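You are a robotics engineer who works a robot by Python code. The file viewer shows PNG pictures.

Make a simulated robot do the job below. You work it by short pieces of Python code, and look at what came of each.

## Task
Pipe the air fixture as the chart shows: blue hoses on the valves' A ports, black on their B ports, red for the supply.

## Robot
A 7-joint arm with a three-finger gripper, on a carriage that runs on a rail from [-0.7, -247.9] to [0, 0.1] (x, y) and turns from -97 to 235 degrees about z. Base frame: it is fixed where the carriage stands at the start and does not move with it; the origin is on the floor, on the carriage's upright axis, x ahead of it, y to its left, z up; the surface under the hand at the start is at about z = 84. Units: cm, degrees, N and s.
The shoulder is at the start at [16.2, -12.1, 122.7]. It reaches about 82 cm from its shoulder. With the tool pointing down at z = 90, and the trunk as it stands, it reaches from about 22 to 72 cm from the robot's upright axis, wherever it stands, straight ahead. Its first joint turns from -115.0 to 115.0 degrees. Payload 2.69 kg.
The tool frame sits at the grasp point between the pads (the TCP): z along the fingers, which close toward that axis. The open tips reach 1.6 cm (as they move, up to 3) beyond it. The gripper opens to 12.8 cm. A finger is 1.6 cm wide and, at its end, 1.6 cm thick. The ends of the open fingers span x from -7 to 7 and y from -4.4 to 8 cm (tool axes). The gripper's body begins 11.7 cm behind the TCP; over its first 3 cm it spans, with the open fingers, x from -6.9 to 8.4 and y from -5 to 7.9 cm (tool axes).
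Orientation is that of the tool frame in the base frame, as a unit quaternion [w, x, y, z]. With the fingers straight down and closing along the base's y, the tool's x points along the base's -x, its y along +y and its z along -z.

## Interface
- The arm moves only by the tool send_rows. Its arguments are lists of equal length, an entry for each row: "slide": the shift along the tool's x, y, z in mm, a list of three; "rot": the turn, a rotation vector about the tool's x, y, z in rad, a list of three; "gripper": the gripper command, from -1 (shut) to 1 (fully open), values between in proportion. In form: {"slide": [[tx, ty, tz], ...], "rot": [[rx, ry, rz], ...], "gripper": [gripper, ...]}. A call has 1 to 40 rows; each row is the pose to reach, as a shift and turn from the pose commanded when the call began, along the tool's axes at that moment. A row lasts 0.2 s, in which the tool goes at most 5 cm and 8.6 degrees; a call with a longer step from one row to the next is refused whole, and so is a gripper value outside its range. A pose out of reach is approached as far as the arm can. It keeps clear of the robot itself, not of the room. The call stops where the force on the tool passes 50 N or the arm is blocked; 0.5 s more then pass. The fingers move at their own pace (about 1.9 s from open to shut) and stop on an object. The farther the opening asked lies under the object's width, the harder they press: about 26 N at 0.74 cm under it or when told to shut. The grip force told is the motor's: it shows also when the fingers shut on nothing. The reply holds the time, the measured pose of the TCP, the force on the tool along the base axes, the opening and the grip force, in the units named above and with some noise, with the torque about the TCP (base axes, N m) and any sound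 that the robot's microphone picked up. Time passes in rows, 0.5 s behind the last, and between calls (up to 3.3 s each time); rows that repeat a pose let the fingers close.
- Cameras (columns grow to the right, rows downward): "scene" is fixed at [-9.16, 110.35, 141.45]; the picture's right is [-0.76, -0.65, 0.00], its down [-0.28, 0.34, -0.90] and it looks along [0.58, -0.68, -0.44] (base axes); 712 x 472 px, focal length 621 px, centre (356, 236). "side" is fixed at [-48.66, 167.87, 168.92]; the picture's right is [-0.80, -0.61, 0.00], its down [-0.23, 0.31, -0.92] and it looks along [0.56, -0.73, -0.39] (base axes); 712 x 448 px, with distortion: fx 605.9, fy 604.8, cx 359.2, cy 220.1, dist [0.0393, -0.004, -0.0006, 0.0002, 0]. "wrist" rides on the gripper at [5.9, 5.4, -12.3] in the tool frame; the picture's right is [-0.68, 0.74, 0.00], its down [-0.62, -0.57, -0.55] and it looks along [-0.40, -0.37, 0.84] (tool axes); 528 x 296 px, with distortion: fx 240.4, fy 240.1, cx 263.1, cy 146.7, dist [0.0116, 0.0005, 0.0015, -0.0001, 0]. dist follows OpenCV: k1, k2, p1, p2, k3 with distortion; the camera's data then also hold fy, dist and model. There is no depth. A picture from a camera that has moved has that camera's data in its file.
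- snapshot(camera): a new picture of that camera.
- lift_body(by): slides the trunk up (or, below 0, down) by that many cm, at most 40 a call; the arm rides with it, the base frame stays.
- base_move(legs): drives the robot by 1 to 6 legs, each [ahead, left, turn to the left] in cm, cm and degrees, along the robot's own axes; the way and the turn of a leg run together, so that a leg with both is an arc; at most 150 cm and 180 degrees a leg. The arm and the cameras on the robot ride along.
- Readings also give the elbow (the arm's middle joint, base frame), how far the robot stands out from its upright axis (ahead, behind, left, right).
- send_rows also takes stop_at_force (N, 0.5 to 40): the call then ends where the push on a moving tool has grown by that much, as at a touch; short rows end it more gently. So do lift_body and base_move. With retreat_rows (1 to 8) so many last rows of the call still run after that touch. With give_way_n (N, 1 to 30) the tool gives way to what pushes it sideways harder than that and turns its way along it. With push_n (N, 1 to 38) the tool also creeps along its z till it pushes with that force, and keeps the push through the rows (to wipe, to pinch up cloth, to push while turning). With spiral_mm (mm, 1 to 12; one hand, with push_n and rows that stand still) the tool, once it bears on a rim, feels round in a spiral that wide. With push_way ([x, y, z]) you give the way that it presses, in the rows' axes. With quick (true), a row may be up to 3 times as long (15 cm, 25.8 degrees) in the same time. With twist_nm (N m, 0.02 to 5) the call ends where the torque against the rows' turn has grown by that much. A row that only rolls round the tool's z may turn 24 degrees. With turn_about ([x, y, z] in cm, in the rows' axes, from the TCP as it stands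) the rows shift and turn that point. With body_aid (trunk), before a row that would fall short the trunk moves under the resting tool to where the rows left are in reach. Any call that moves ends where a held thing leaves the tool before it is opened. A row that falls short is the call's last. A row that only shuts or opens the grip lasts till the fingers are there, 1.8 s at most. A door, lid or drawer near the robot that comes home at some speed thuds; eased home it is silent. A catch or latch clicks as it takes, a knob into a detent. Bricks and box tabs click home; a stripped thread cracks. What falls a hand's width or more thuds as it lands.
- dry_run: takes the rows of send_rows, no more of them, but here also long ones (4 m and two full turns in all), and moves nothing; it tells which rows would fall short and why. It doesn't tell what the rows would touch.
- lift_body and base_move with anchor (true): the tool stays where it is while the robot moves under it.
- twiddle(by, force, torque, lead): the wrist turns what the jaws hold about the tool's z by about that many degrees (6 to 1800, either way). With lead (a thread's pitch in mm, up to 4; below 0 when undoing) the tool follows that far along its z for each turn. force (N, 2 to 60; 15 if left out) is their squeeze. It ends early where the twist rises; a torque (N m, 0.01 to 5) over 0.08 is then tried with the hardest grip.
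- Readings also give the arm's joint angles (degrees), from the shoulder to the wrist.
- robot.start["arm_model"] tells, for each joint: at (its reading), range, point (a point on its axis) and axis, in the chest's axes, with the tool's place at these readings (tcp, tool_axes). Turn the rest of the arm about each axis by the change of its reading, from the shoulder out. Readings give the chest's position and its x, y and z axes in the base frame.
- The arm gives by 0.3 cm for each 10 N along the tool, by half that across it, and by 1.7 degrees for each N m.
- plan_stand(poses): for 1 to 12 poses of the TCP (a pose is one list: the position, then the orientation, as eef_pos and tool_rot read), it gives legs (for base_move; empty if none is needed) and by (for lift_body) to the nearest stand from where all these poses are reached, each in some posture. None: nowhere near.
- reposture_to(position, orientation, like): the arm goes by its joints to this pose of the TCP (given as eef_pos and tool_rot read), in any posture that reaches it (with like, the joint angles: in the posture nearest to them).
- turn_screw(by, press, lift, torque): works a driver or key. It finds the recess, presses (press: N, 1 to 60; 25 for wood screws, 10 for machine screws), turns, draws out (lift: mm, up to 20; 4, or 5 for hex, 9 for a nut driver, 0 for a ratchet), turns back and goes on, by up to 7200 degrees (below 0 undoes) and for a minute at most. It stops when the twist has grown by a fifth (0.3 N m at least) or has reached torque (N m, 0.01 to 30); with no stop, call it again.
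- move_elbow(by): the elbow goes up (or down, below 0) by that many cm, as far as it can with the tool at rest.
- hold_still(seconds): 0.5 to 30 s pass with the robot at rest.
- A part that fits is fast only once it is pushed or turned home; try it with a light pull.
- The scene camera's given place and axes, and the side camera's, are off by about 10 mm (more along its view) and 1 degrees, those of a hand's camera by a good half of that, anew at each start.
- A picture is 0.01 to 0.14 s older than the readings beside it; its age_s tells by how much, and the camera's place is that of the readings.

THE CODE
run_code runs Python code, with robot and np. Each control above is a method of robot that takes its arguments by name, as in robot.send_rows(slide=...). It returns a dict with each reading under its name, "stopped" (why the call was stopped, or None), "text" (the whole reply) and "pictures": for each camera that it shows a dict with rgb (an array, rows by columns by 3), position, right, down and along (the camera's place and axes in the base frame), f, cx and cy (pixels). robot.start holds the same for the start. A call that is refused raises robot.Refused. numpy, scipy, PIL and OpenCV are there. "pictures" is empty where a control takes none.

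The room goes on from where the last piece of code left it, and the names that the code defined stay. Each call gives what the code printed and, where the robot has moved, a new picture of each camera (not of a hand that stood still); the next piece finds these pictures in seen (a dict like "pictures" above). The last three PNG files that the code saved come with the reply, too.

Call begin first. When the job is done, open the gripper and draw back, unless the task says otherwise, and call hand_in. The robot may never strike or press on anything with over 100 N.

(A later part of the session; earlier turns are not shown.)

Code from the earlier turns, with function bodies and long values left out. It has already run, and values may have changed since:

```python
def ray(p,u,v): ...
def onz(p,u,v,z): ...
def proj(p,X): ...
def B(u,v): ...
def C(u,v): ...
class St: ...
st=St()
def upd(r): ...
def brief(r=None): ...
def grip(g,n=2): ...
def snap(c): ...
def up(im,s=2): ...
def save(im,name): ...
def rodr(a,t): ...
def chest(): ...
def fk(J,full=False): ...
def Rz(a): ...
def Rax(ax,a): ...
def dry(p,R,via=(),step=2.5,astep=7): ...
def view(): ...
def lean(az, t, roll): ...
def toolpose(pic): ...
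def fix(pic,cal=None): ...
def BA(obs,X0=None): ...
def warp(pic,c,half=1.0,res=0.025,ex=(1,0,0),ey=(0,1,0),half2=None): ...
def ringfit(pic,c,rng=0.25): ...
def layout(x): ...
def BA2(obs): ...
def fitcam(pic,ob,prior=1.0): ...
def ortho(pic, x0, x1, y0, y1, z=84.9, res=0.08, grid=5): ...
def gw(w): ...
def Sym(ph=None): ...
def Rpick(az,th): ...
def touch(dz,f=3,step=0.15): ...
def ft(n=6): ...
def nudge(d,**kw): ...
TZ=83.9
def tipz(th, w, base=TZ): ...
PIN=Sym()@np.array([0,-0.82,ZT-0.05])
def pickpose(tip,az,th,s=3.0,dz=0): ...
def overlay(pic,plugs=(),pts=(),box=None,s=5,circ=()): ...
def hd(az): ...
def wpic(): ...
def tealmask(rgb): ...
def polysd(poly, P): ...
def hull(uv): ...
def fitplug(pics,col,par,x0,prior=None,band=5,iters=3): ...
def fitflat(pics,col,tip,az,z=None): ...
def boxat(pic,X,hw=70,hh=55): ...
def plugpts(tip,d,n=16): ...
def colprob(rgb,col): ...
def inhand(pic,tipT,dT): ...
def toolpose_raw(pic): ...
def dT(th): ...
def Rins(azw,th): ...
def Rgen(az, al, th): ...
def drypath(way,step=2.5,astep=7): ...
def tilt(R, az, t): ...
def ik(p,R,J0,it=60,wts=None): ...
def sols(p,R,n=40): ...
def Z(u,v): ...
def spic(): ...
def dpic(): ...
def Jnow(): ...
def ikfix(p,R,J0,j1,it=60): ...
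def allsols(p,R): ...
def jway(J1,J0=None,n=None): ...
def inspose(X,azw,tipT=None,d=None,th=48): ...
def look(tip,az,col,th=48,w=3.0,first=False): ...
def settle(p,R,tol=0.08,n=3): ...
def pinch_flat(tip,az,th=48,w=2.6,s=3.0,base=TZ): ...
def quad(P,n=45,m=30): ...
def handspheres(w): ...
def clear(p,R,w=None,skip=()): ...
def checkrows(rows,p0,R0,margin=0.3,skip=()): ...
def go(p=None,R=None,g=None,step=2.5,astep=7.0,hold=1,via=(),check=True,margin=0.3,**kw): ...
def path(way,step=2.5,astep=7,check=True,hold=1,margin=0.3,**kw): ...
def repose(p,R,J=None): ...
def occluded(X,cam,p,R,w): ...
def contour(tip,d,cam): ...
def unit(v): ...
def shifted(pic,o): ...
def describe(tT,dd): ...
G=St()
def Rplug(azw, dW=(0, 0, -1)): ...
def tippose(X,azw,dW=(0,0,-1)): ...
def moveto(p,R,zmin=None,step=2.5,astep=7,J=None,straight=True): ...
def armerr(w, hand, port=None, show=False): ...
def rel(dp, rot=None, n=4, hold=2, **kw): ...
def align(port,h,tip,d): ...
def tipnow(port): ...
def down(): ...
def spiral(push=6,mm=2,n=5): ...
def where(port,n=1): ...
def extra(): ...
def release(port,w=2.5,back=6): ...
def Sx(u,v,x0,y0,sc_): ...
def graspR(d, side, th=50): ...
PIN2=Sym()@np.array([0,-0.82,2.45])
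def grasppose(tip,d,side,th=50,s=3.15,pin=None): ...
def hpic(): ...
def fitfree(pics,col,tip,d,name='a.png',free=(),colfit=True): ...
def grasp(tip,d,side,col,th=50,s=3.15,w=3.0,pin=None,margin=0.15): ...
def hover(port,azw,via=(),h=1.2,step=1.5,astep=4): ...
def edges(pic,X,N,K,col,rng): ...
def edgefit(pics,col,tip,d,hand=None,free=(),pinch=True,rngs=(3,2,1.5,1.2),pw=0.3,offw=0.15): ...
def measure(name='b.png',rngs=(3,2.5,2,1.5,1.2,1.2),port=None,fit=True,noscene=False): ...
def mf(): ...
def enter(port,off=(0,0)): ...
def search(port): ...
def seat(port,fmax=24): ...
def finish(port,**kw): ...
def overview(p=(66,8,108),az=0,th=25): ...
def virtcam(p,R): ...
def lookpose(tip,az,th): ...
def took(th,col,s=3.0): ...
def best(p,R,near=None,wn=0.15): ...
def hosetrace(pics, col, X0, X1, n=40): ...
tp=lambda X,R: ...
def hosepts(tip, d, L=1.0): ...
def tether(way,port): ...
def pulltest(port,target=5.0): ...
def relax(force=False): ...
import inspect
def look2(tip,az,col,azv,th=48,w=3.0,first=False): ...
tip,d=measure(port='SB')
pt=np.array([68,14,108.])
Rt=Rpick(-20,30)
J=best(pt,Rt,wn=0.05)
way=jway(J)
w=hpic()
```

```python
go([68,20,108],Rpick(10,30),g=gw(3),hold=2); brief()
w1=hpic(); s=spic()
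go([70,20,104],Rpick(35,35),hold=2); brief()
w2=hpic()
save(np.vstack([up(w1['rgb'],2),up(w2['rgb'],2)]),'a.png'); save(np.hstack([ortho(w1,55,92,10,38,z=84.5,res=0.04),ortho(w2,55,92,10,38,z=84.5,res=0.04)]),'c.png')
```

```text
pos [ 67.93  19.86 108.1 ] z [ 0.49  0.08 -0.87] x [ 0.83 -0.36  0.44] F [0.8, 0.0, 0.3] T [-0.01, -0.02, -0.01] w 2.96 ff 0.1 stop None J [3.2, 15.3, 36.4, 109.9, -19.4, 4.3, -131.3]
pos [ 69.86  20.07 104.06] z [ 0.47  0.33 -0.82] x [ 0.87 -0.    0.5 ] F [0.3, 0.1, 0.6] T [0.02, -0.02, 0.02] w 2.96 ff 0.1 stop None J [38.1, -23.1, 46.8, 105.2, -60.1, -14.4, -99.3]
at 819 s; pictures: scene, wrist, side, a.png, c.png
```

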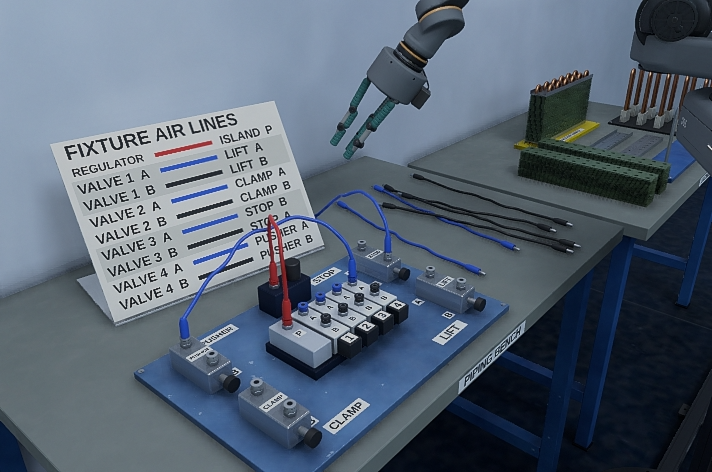

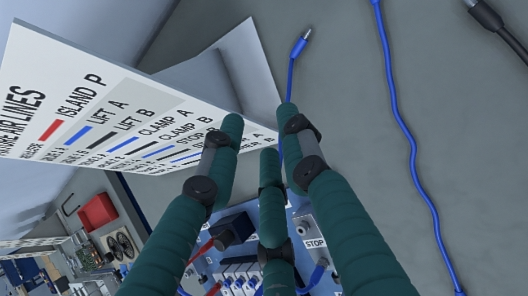

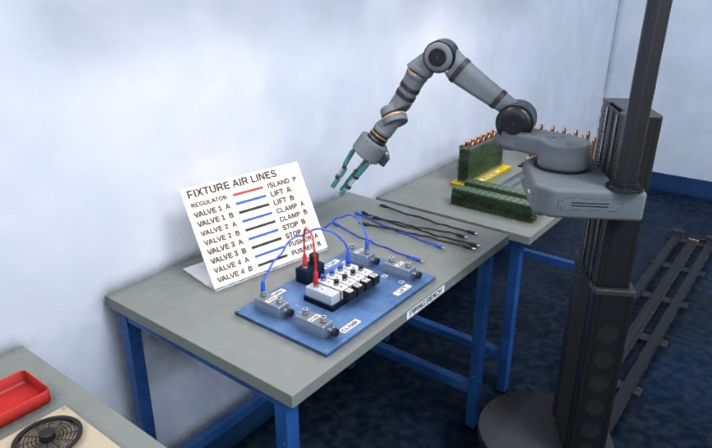

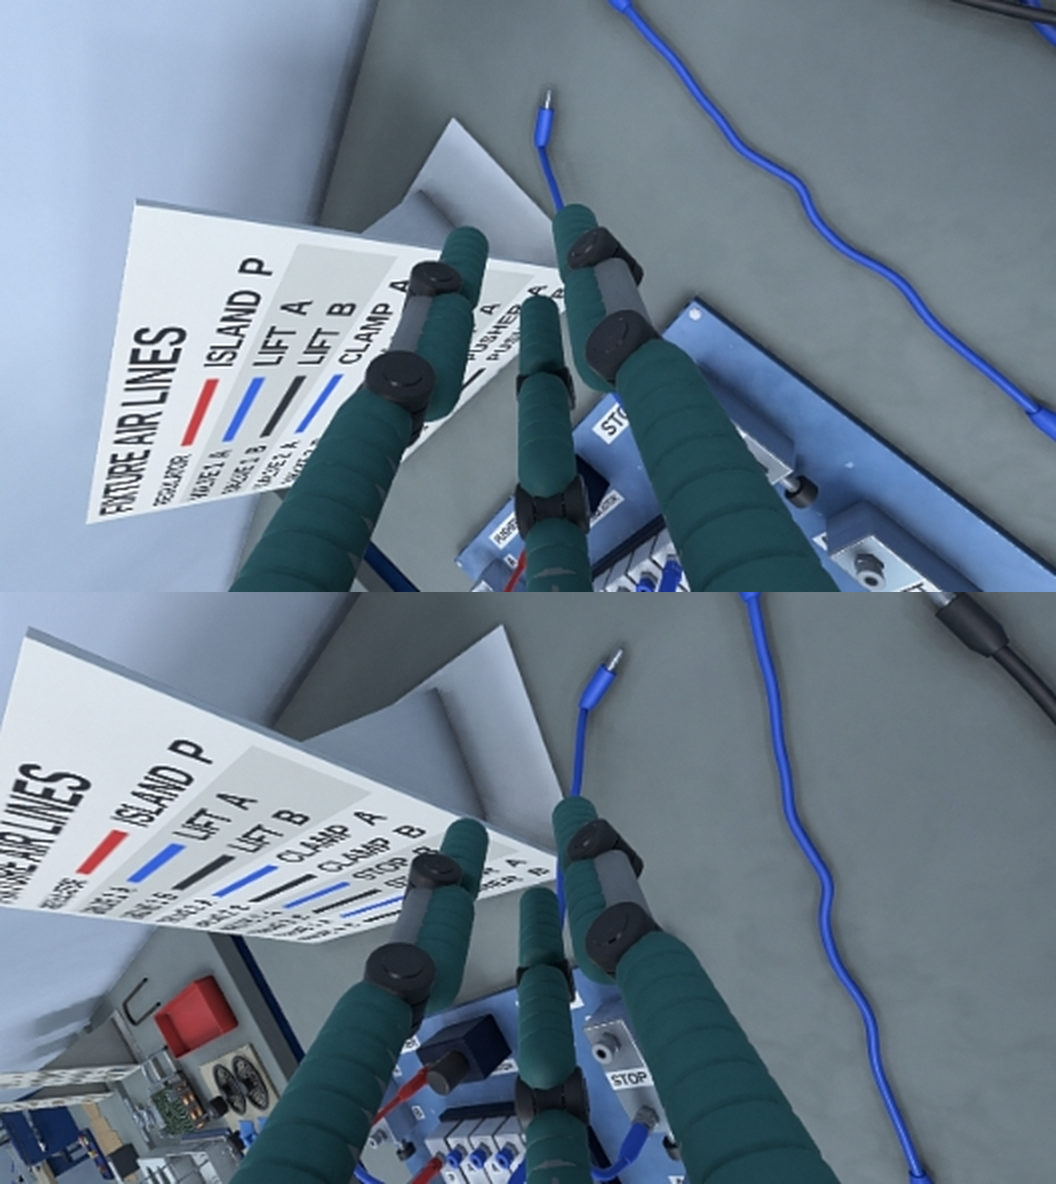

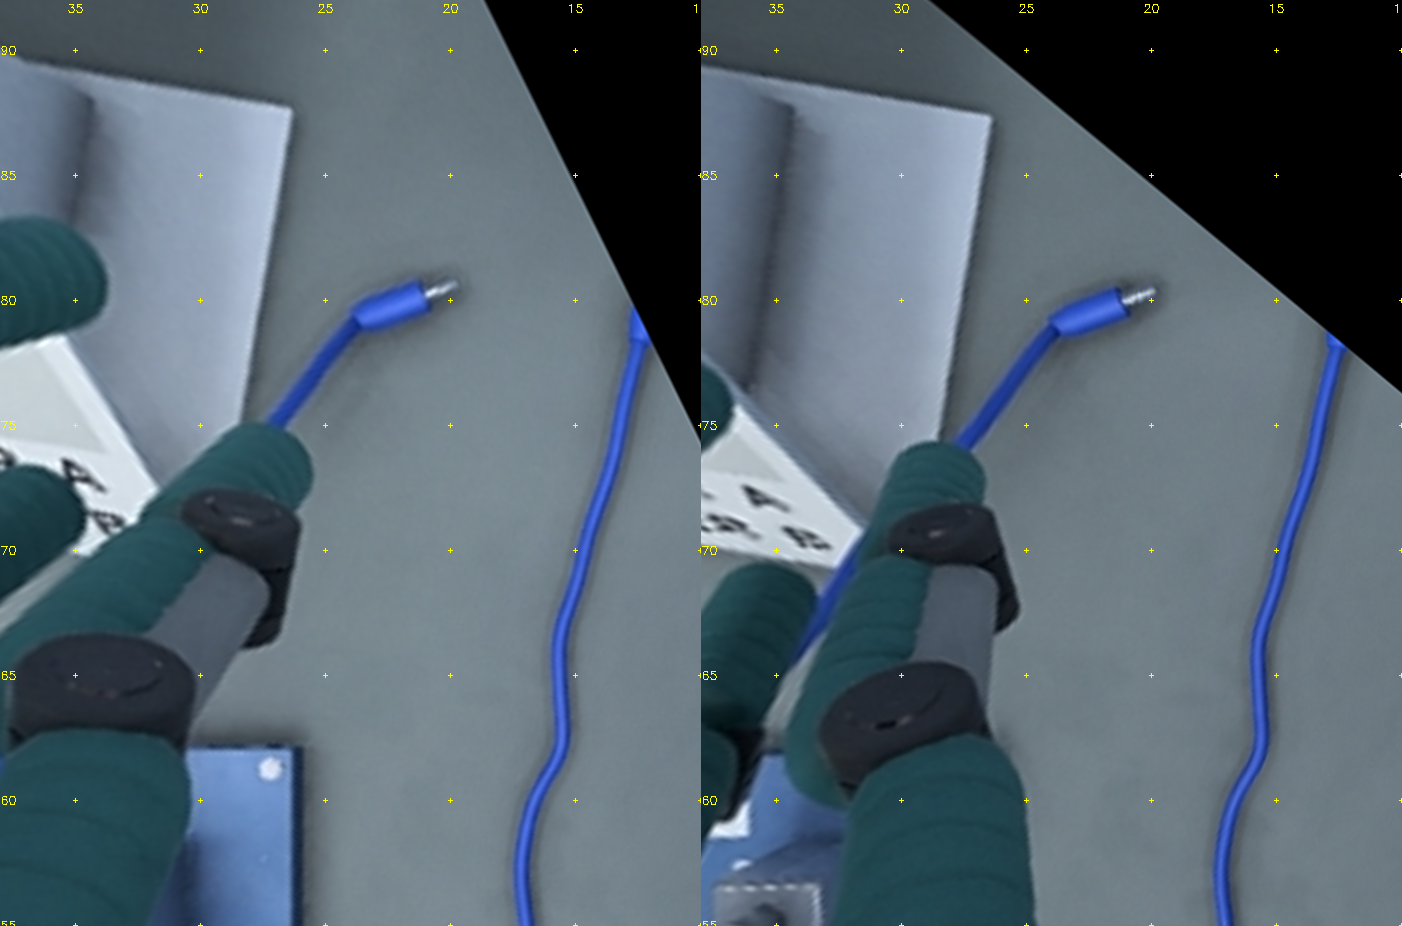

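```python
def bluemask(q):
    a=q['rgb'].astype(float); return (a[...,2]>1.55*a[...,0]+8)&(a[...,2]>1.45*a[...,1])
def samp(m,uv):
    from scipy.ndimage import map_coordinates
    return map_coordinates(m.astype(float),[uv[:,1],uv[:,0]],order=1,cval=0)
ms=bluemask(s); m2=bluemask(w2)
for u in (318,321,324,328,333,338,345,355,365,375):
    col=np.where(ms[185:225,u])[0]+185
    if len(col)==0: continue
    grp=np.split(col,np.where(np.diff(col)>1)[0]+1)
    for g_ in grp:
        v=g_.mean(); o,r=ray(s,u,v); t=np.arange(100,150,0.1); X=o+t[:,None]*r
        ok=(X[:,2]>84)&(X[:,1]<34)&(X[:,1]>18)
        X=X[ok]; h=samp(m2,proj(w2,X))>0.5; h1=samp(bluemask(w1),proj(w1,X))>0.5
        print(u,v,X[h].mean(0) if h.any() else None,h.sum(),X[h1].mean(0) if h1.any() else None)
tip,d=fitfree([w1,w2],'blue',np.array([80.3,20.3,85.2]),unit(hd(-72)+[0,0,0.2]))
```

```text
318 213.5 [75.78 23.92 87.59] 24 [74.67 25.05 88.31]
318 221.0 [74.04 25.77 87.05] 12 None
321 211.0 [74.23 24.58 88.84] 19 [72.89 25.97 89.7 ]
321 222.0 None 0 None
324 208.5 [73.52 24.42 89.55] 3 [65.73 32.49 94.51]
324 223.0 [69.17 29.06 89.26] 13 None
328 204.5 [64.23 32.97 95.9 ] 18 None
328 224.0 [67.64 29.54 89.68] 14 None
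333 200.5 [64.67 31.14 95.96] 49 [62.36 33.62 97.41]
338 196.5 [63.5  31.03 97.04] 54 [61.49 33.22 98.29]
338 203.0 [62.32 32.35 96.51] 25 [61.27 33.5  97.19]
345 195.0 [60.03 32.99 98.9 ] 23 [60.45 32.52 98.63]
345 205.5 [59.45 33.68 97.28] 4 [60.48 32.53 96.6 ]
355 191.5 [59.09 31.37 99.29] 15 [58.55 32.   99.64]
355 212.5 [62.08 27.96 93.19] 16 [57.22 33.58 96.54]
365 193.5 [60.13 27.37 97.36] 7 [57.37 30.69 99.15]
365 219.5 [57.66 30.34 93.9 ] 11 [62.62 24.38 90.3 ]
375 187.0 [58.31 26.73 98.91] 26 [61.77 22.43 96.69]
375 203.0 [56.64 28.77 96.9 ] 28 [60.21 24.32 94.43]
375 224.0 [54.6  31.26 94.27] 33 [58.67 26.19 91.19]
plug [79.73 19.29 86.72] [ 0.3  -0.95  0.11] incl -6 az -72
at 819 s; pictures: a.png
```

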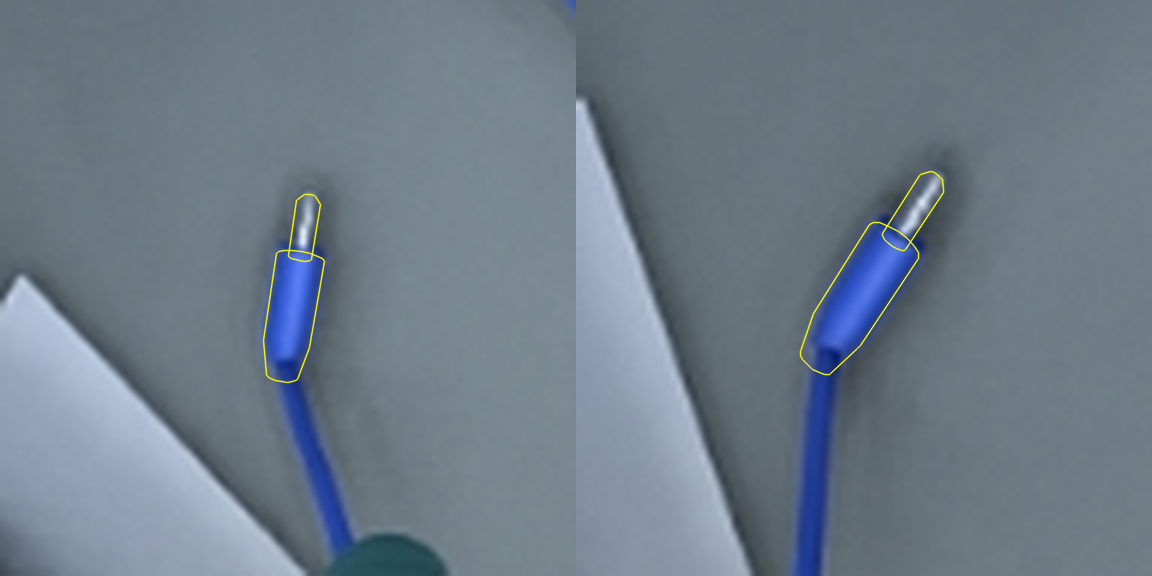

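```python
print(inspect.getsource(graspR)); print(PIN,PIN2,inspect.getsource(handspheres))
X=np.array([75.3,24.6,88.])
for azp in (-15,0,15):
    for th in (15,25,35):
        R=Rpick(azp,th); p=X-R@PIN2
        print(azp,th,len(allsols(p,R)),clear(p,R,3.5)[:2])
```

```text
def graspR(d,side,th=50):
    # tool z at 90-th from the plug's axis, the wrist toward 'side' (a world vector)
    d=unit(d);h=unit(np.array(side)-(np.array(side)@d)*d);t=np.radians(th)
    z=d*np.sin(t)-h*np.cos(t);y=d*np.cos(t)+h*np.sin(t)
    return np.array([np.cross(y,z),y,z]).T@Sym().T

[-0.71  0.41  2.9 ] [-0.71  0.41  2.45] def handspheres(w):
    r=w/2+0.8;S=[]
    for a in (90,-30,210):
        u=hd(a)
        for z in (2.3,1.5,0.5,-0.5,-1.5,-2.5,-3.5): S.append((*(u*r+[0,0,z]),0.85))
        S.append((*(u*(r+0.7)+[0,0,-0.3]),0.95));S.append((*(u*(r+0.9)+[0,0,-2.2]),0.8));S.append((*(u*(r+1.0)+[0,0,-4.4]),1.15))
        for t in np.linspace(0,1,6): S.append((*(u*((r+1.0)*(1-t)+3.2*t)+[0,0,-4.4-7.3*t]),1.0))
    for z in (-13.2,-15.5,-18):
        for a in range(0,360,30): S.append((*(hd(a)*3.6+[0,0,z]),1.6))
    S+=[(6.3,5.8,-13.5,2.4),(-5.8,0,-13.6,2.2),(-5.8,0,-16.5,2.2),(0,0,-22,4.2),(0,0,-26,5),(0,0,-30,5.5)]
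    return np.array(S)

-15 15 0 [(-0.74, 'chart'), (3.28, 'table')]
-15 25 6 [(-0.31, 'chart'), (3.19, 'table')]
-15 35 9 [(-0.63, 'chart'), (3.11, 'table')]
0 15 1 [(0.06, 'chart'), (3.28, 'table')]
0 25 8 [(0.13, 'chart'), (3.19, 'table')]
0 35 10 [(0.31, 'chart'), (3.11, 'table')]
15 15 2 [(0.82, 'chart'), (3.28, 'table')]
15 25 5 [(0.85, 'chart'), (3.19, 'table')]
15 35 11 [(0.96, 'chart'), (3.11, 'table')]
at 819 s; pictures: none, as the robot has not moved
```

```python
X=np.array([76.9,24.1,86.4]); R=Rpick(12,30); p=X-R@PIN2
print(clear(p,R,3.2)[:3],clear(p+[0,-1,4],R,3.2)[:3],len(allsols(p,R)))
go(p+[-1,-3,9],R,g=gw(3.2),step=1.5); go(p+[0,0,4],R,step=1,hold=2); brief()
w3=hpic()
pts=[np.array([78.8,23.6,84.5]),X,np.array([75.3,24.6,88.]),np.array([73.5,25.3,89.5])]
save(overlay(w3,[],pts=pts,box=(180,50,360,220),s=5),'a.png')
```

```text
[(1.28, 'chart'), (1.59, 'table'), (10.15, 'cylS')] [(2.31, 'chart'), (5.59, 'table'), (13.18, 'plate')] 8
pos [76.24 24.02 92.84] z [ 0.49  0.1  -0.86] x [ 0.84 -0.33  0.44] F [-0.5, 0.5, -0.3] T [0.0, 0.0, 0.02] w 3.26 ff 0.0 stop None J [-32.0, 57.5, 80.7, 42.9, -164.9, -30.9, 25.1]
at 825 s; pictures: scene, wrist, side, a.png
```

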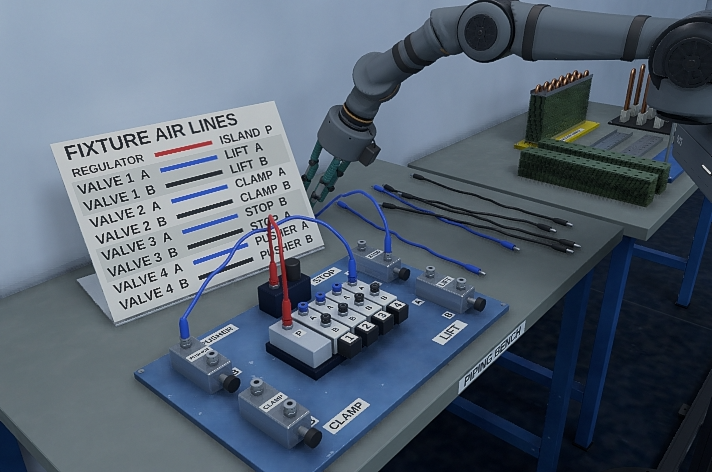

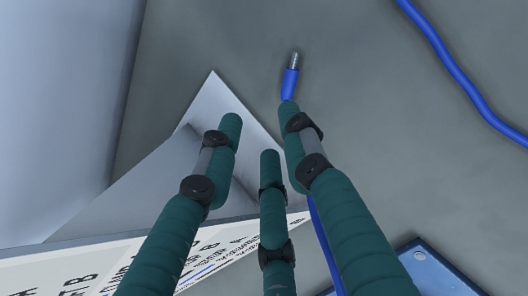

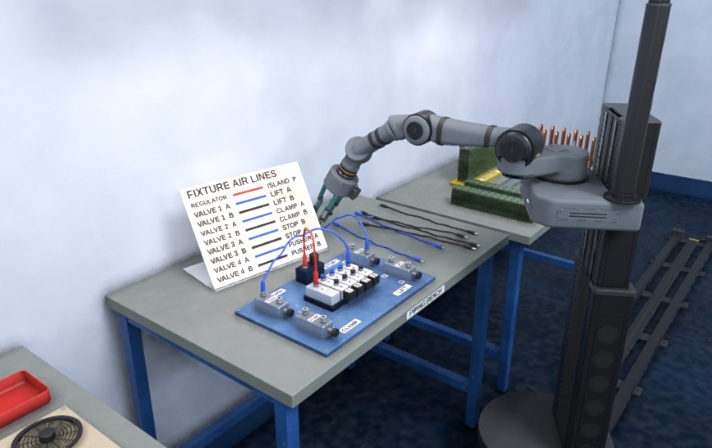

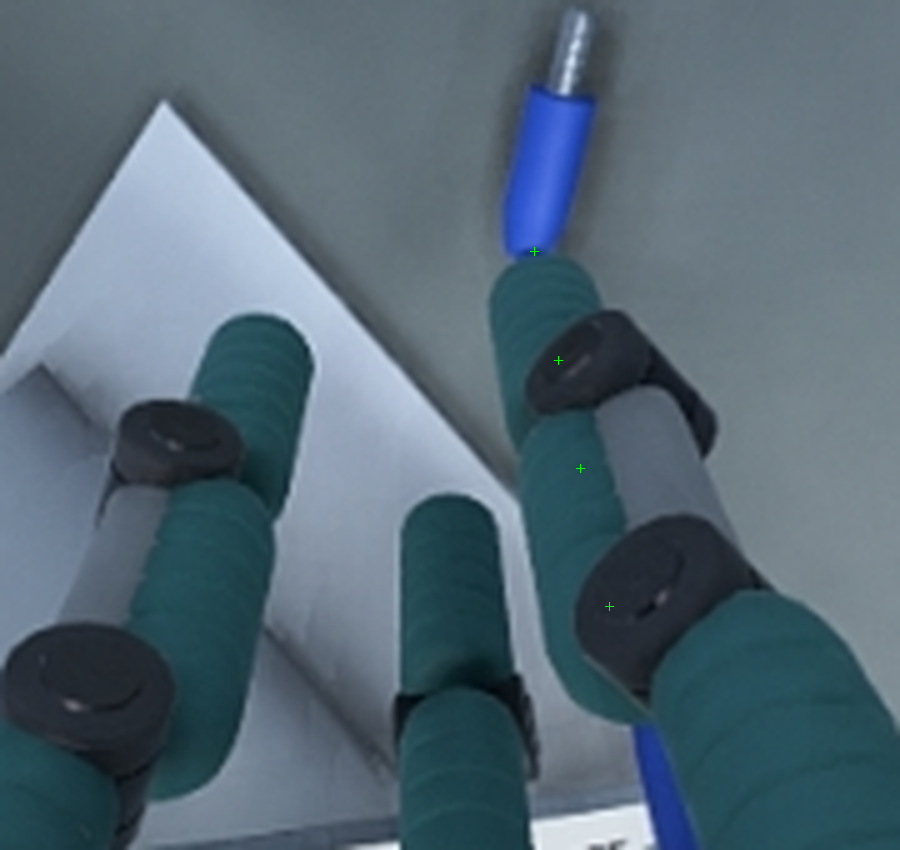

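```python
print(drypath([(p,R),(p+[0,0,3],R),(p+[-4,-12,3],Rpick(-10,30))],1))
r=go(p,R,step=0.5,stop_at_force=3,hold=1); brief()
if not r['stopped']:
    w4=hpic(); grip(gw(0.5),3); brief(); w5=hpic()
    save(np.hstack([up(w4['rgb'][40:220,180:360],4),up(w5['rgb'][40:220,180:360],4)]),'a.png')
```

```text
would fall short: row 19, 20 (row 19: joint 4, 5 at its end (1 is at the shoulder); short by 0.8 cm and 3.0 degrees; another posture of the arm reaches the last pose; with body_aid the robot looks for a place from which the rows are in reach)
pos [76.47 23.97 89.03] z [ 0.49  0.11 -0.87] x [ 0.84 -0.33  0.43] F [0.1, 0.0, 0.1] T [-0.02, 0.02, -0.01] w 3.26 ff 0.0 stop None J [-28.5, 53.6, 86.5, 39.4, -164.6, -28.4, 24.1]
pos [76.47 23.96 89.04] z [ 0.49  0.1  -0.87] x [ 0.84 -0.33  0.43] F [-0.9, -0.3, 0.1] T [0.05, 0.04, 0.02] w 0.87 ff 12.5 stop None J [-28.6, 53.7, 86.5, 39.5, -164.7, -28.4, 24.1]
at 829 s; pictures: scene, wrist, side, a.png
```

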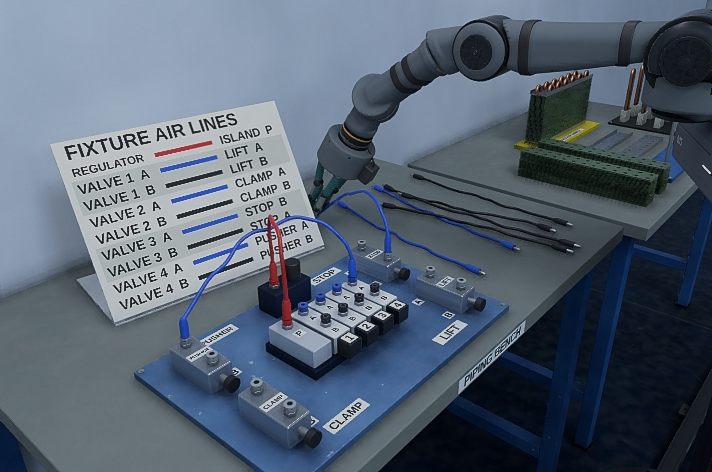

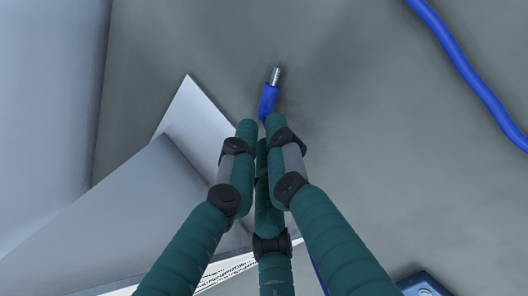

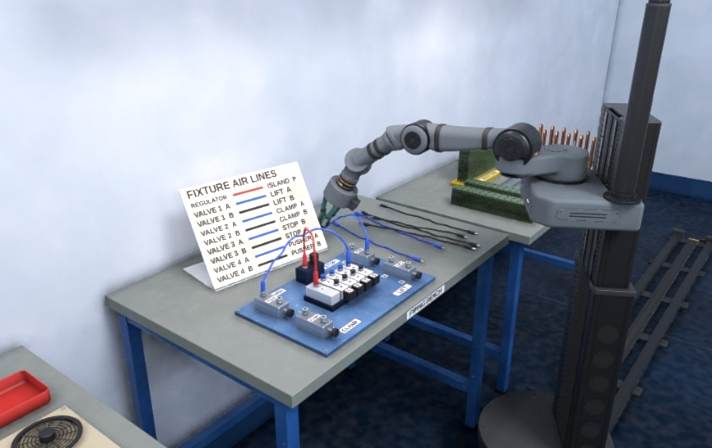

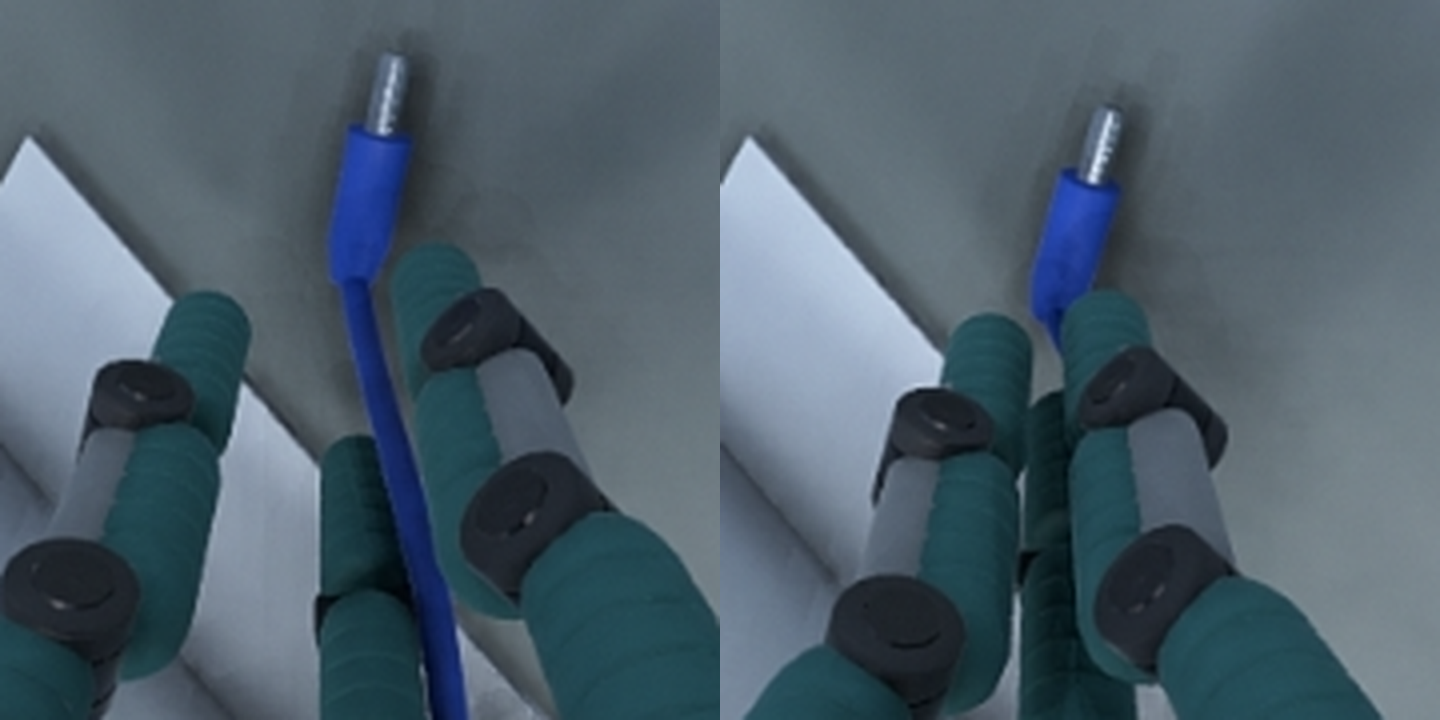

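```python
way=[(p+[0,-1,4.5],R),(p+[1.5,-6,5.5],R)]
print(drypath(way,1))
path(way,step=0.8,hold=3); brief()
w=hpic(); s=spic()
save(np.hstack([up(w['rgb'][40:220,180:360],4),up(s['rgb'][170:242,290:362],10)]),'a.png')
```

```text
every row is in reach
pos [77.83 17.99 94.41] z [ 0.49  0.1  -0.87] x [ 0.84 -0.33  0.43] F [-0.4, 0.7, 0.6] T [0.01, 0.0, -0.03] w 0.87 ff 12.2 stop None J [-26.6, 58.2, 78.7, 43.4, -157.8, -34.0, 15.4]
at 832 s; pictures: scene, wrist, side, a.png
```

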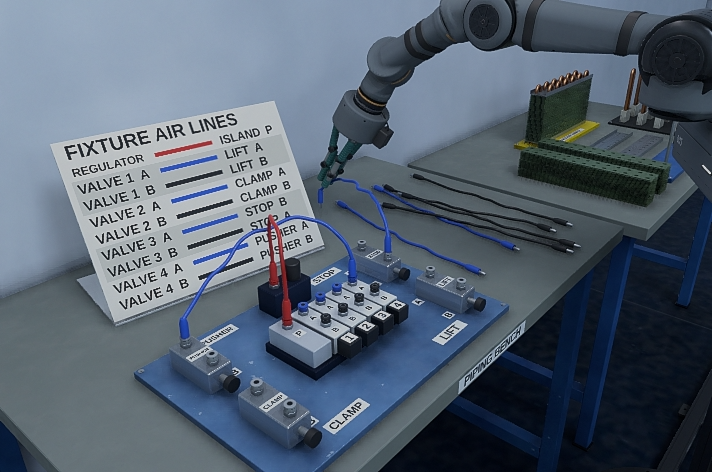

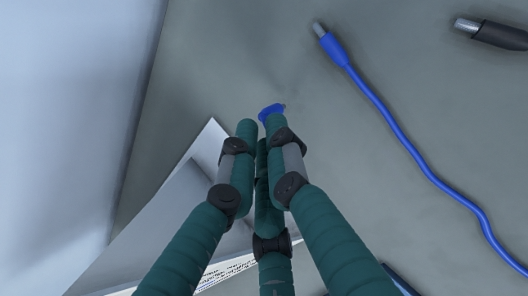

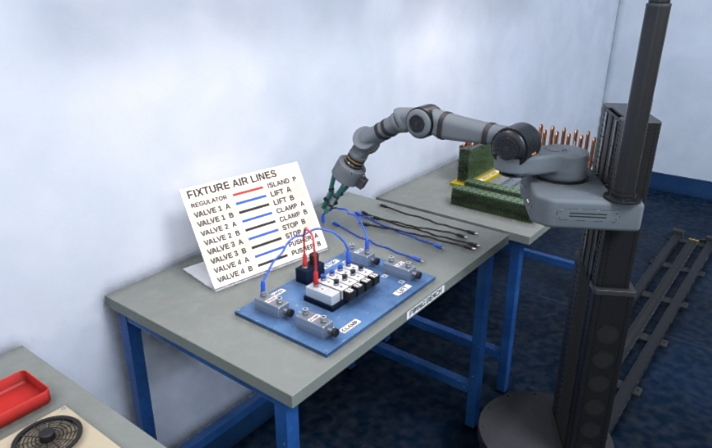

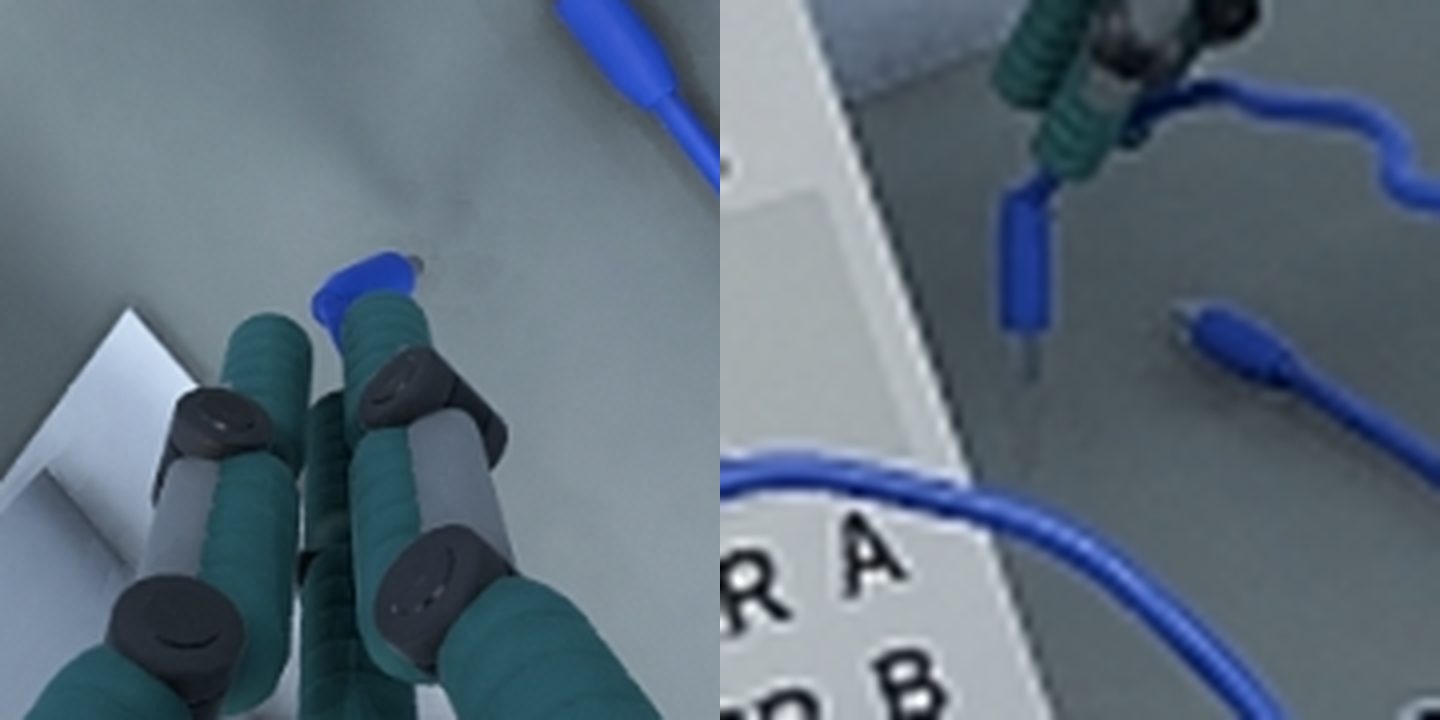

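```python
p0=np.array([79.2,17.5,94.4]); b=-hd(-14)
way=[(p0,R),(p0+[0,0,-1.4],R),(p0+1.8*b+[0,0,-2.2],R),(p0+3.6*b+[0,0,-3.3],R),(p0+5.0*b+[0,0,-4.6],R),(p0+5.6*b+[0,0,-5.3],R)]
print(drypath(way,1))
path(way,step=0.4,hold=2); brief()
w5=hpic(); grip(gw(3),3); w6=hpic()
go(st.p-3*st.R[:,2]+[0,0,2],step=1,hold=2); w=hpic()
save(np.hstack([up(w5['rgb'][40:220,180:360],4),up(w6['rgb'][40:220,180:360],4)]),'a.png')
```

```text
every row is in reach
pos [73.68 18.96 89.02] z [ 0.49  0.11 -0.86] x [ 0.84 -0.33  0.43] F [-0.1, 0.1, -0.9] T [-0.01, -0.02, 0.03] w 0.87 ff 12.5 stop None J [-36.8, 69.2, 82.9, 48.2, -153.3, -23.9, 4.8]
at 841 s; pictures: scene, wrist, side, a.png
```

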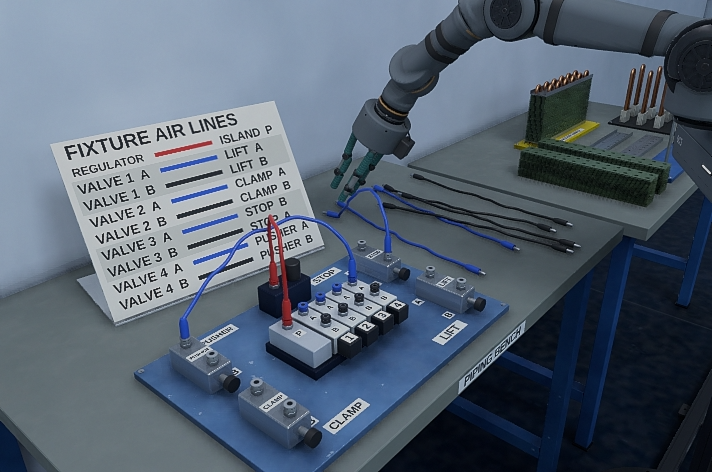

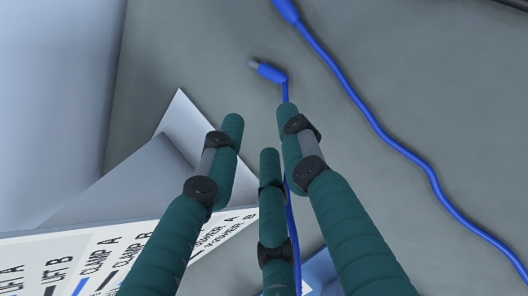

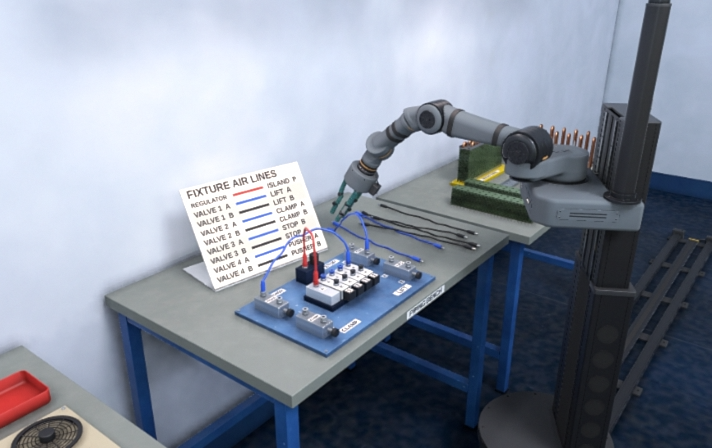

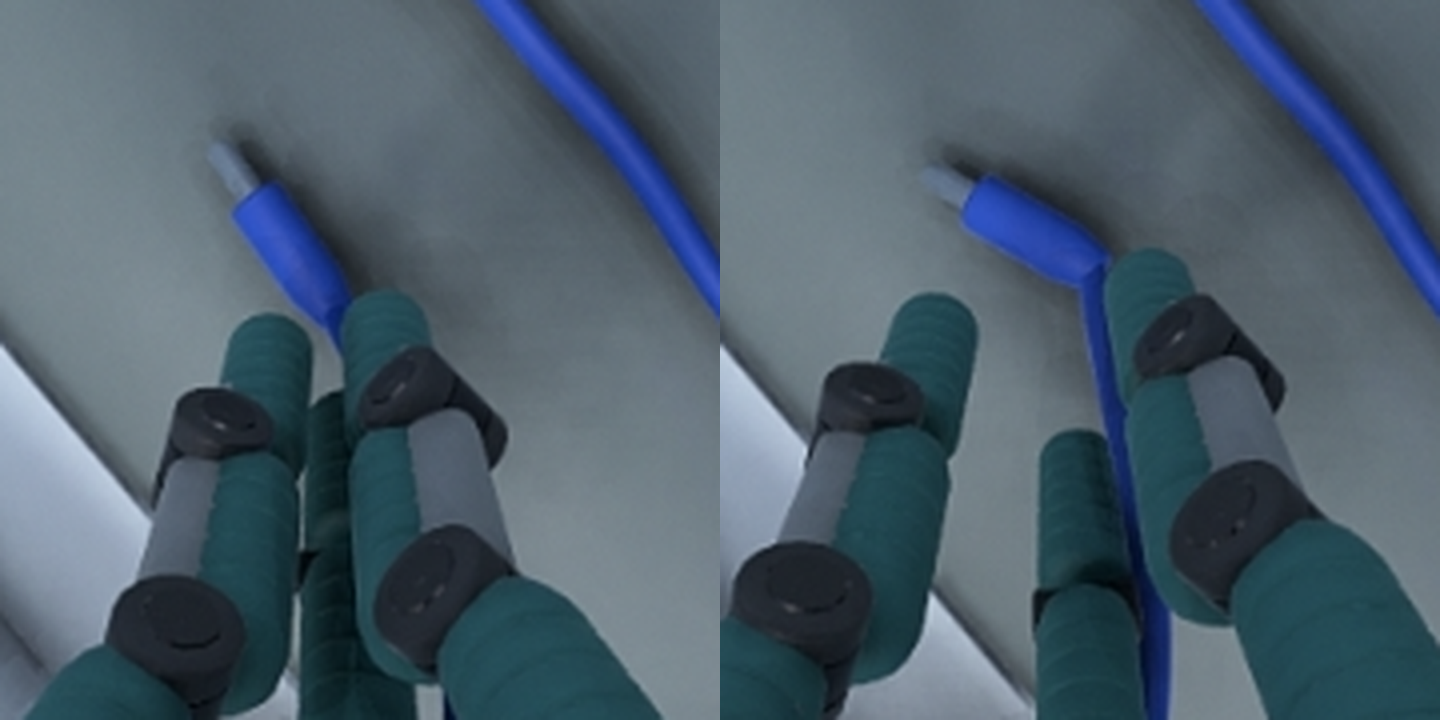

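```python
t0=onz(w,248,62,84.9); r0=onz(w,285,79,84.4); az0=np.degrees(np.arctan2(*(t0-r0)[1::-1])); print(t0,r0,az0)
go(st.p+[0,-3,9],step=2)
pl,Rl=lookpose(np.r_[t0[:2],84.5],az0,56); print(pl)
pt=pl+[-1,-2,11]; J=best(pt,Rl,wn=0); print(J)
way=jway(J); print(np.array([a for a,b in way])[::3])
```

```text
[80.35 17.92 84.9 ] [76.35 17.13 84.4 ] 11.20638886833698
[75.89 20.1  90.8 ]
[   0.     26.06   54.69  113.91    5.75  -52.11 -134.35]
[[ 71.61  17.94 101.87]
 [ 70.34  24.65 101.16]
 [ 70.47  29.32 102.13]
 [ 71.93  31.16 103.55]
 [ 74.    29.77 104.29]
 [ 75.45  25.24 103.68]
 [ 74.89  18.1  101.8 ]]
at 844 s; pictures: scene, wrist, side
```

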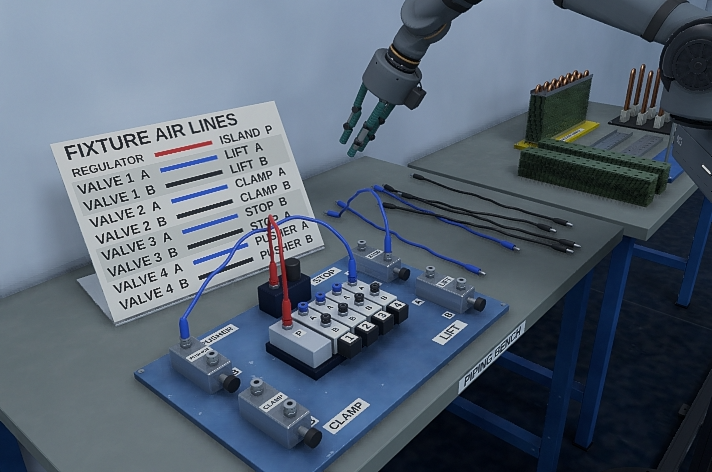

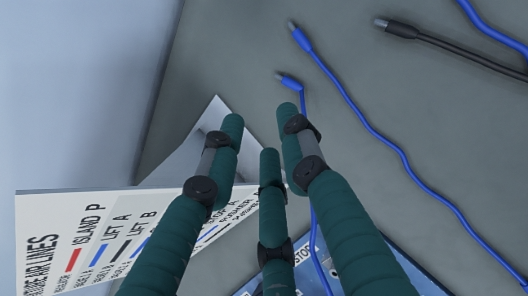

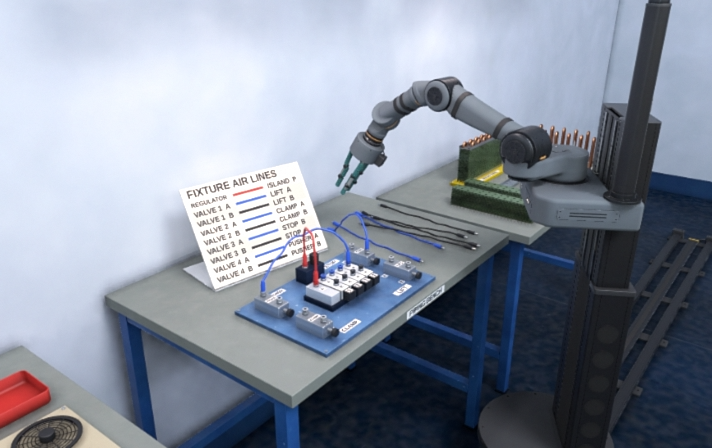

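```python
go([69,4,108],step=2.5)
pt=np.array([71,5,108.]); J=best(pt,Rl,wn=0); print(J); print(np.array([a for a,b in jway(J)])[::3])
repose(pt,Rl,J); brief()
go(pl+[0,-2,8],Rl,step=2); wa=hpic()
go(pl,Rl,step=1.5,hold=2); wb=hpic(); s=spic(); brief()
tip,d=fitfree([wa,wb,s],'blue',t0+[0,0,0.2],unit(hd(az0)+[0,0,0.2]))
```

```text
[   0.     50.08   41.39  122.76  -25.46  -49.96 -125.  ]
[[ 68.97   6.63 107.66]
 [ 69.54  12.06 107.79]
 [ 70.88  14.04 108.99]
 [ 72.12  12.25 109.63]
 [ 71.76   7.21 108.69]]
pos [ 71.07   5.01 107.98] z [ 0.81  0.16 -0.56] x [ 0.57 -0.39  0.72] F [0.1, 0.7, 0.5] T [0.02, -0.01, 0.03] w 2.95 ff 0.0 stop None J [-2.6, 53.4, 42.0, 121.4, -27.1, -49.6, -124.3]
pos [76.01 19.99 90.87] z [ 0.81  0.16 -0.56] x [ 0.57 -0.4   0.72] F [0.4, -0.6, 0.6] T [-0.01, 0.0, -0.01] w 2.95 ff 0.1 stop None J [-15.4, 43.7, 77.9, 90.1, 3.1, -51.6, -133.8]
plug [80.5  17.52 84.76] [0.99 0.16 0.03] incl -1 az 9
at 853 s; pictures: scene, wrist, side, a.png
```

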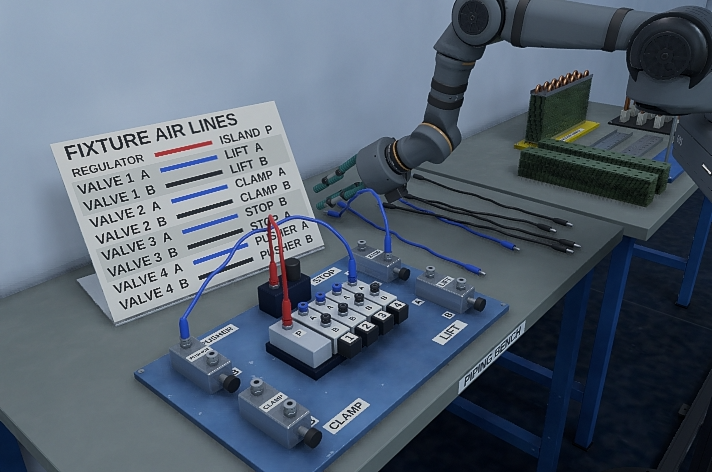

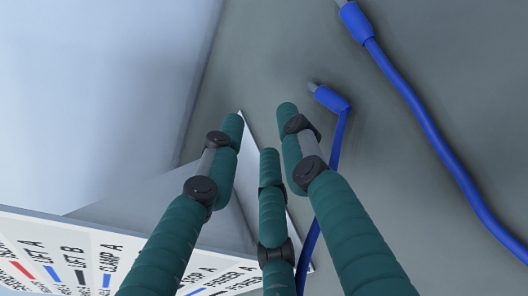

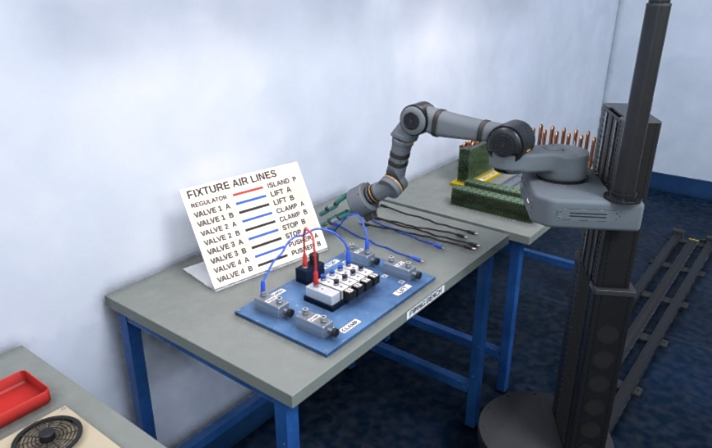

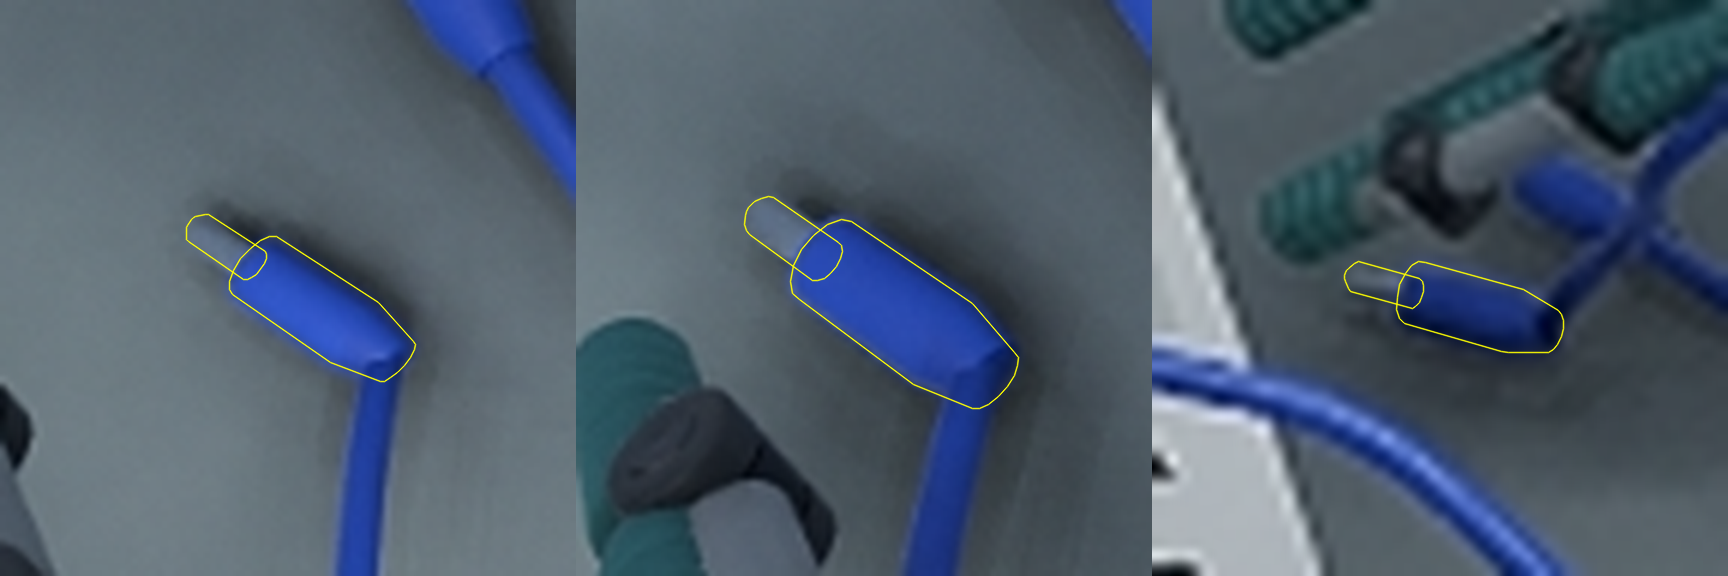

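```python
def land(tip,az,th=50,w=2.6,s=3.1,base=TZ,col='blue'):
    p,R=pickpose(tip,az,th,s); z0=tipz(th,w,base)
    go(np.r_[p[:2],z0+2.5],R,g=gw(w),hold=1)
    r=go(np.r_[p[:2],z0+0.9],R,step=0.6,stop_at_force=4)
    if r['stopped']: return False
    settle(np.r_[p[:2],z0+0.9],R)
    r=go(np.r_[p[:2],z0-0.6],R,step=0.15,hold=0,stop_at_force=3,check=False)
    print('touch at',st.p,'expected',p[:2],round(z0,2))
    if st.p[2]>z0+0.25: print('HIGH touch'); return False
    nudge([0,0,-0.2]); G.d=dT(th);G.tip=PIN+s*G.d;G.col=col
    w=hpic(); save(overlay(w,[inhand(w,G.tip,G.d)],box=(200,70,330,200),s=5),'a.png')
    return True
tipf=np.array([80.55,17.55,84.5]); print(land(tipf,9.5,53))
```

```text
STOPPED stopped in row 10: the force on the tool changed by as much as was asked; the commanded pose now lies on the row's line, as far along as the tool got
touch at [75.72 16.84 87.2 ] expected [75.69 16.74] 87.15
True
at 859 s; pictures: scene, wrist, side, a.png
```

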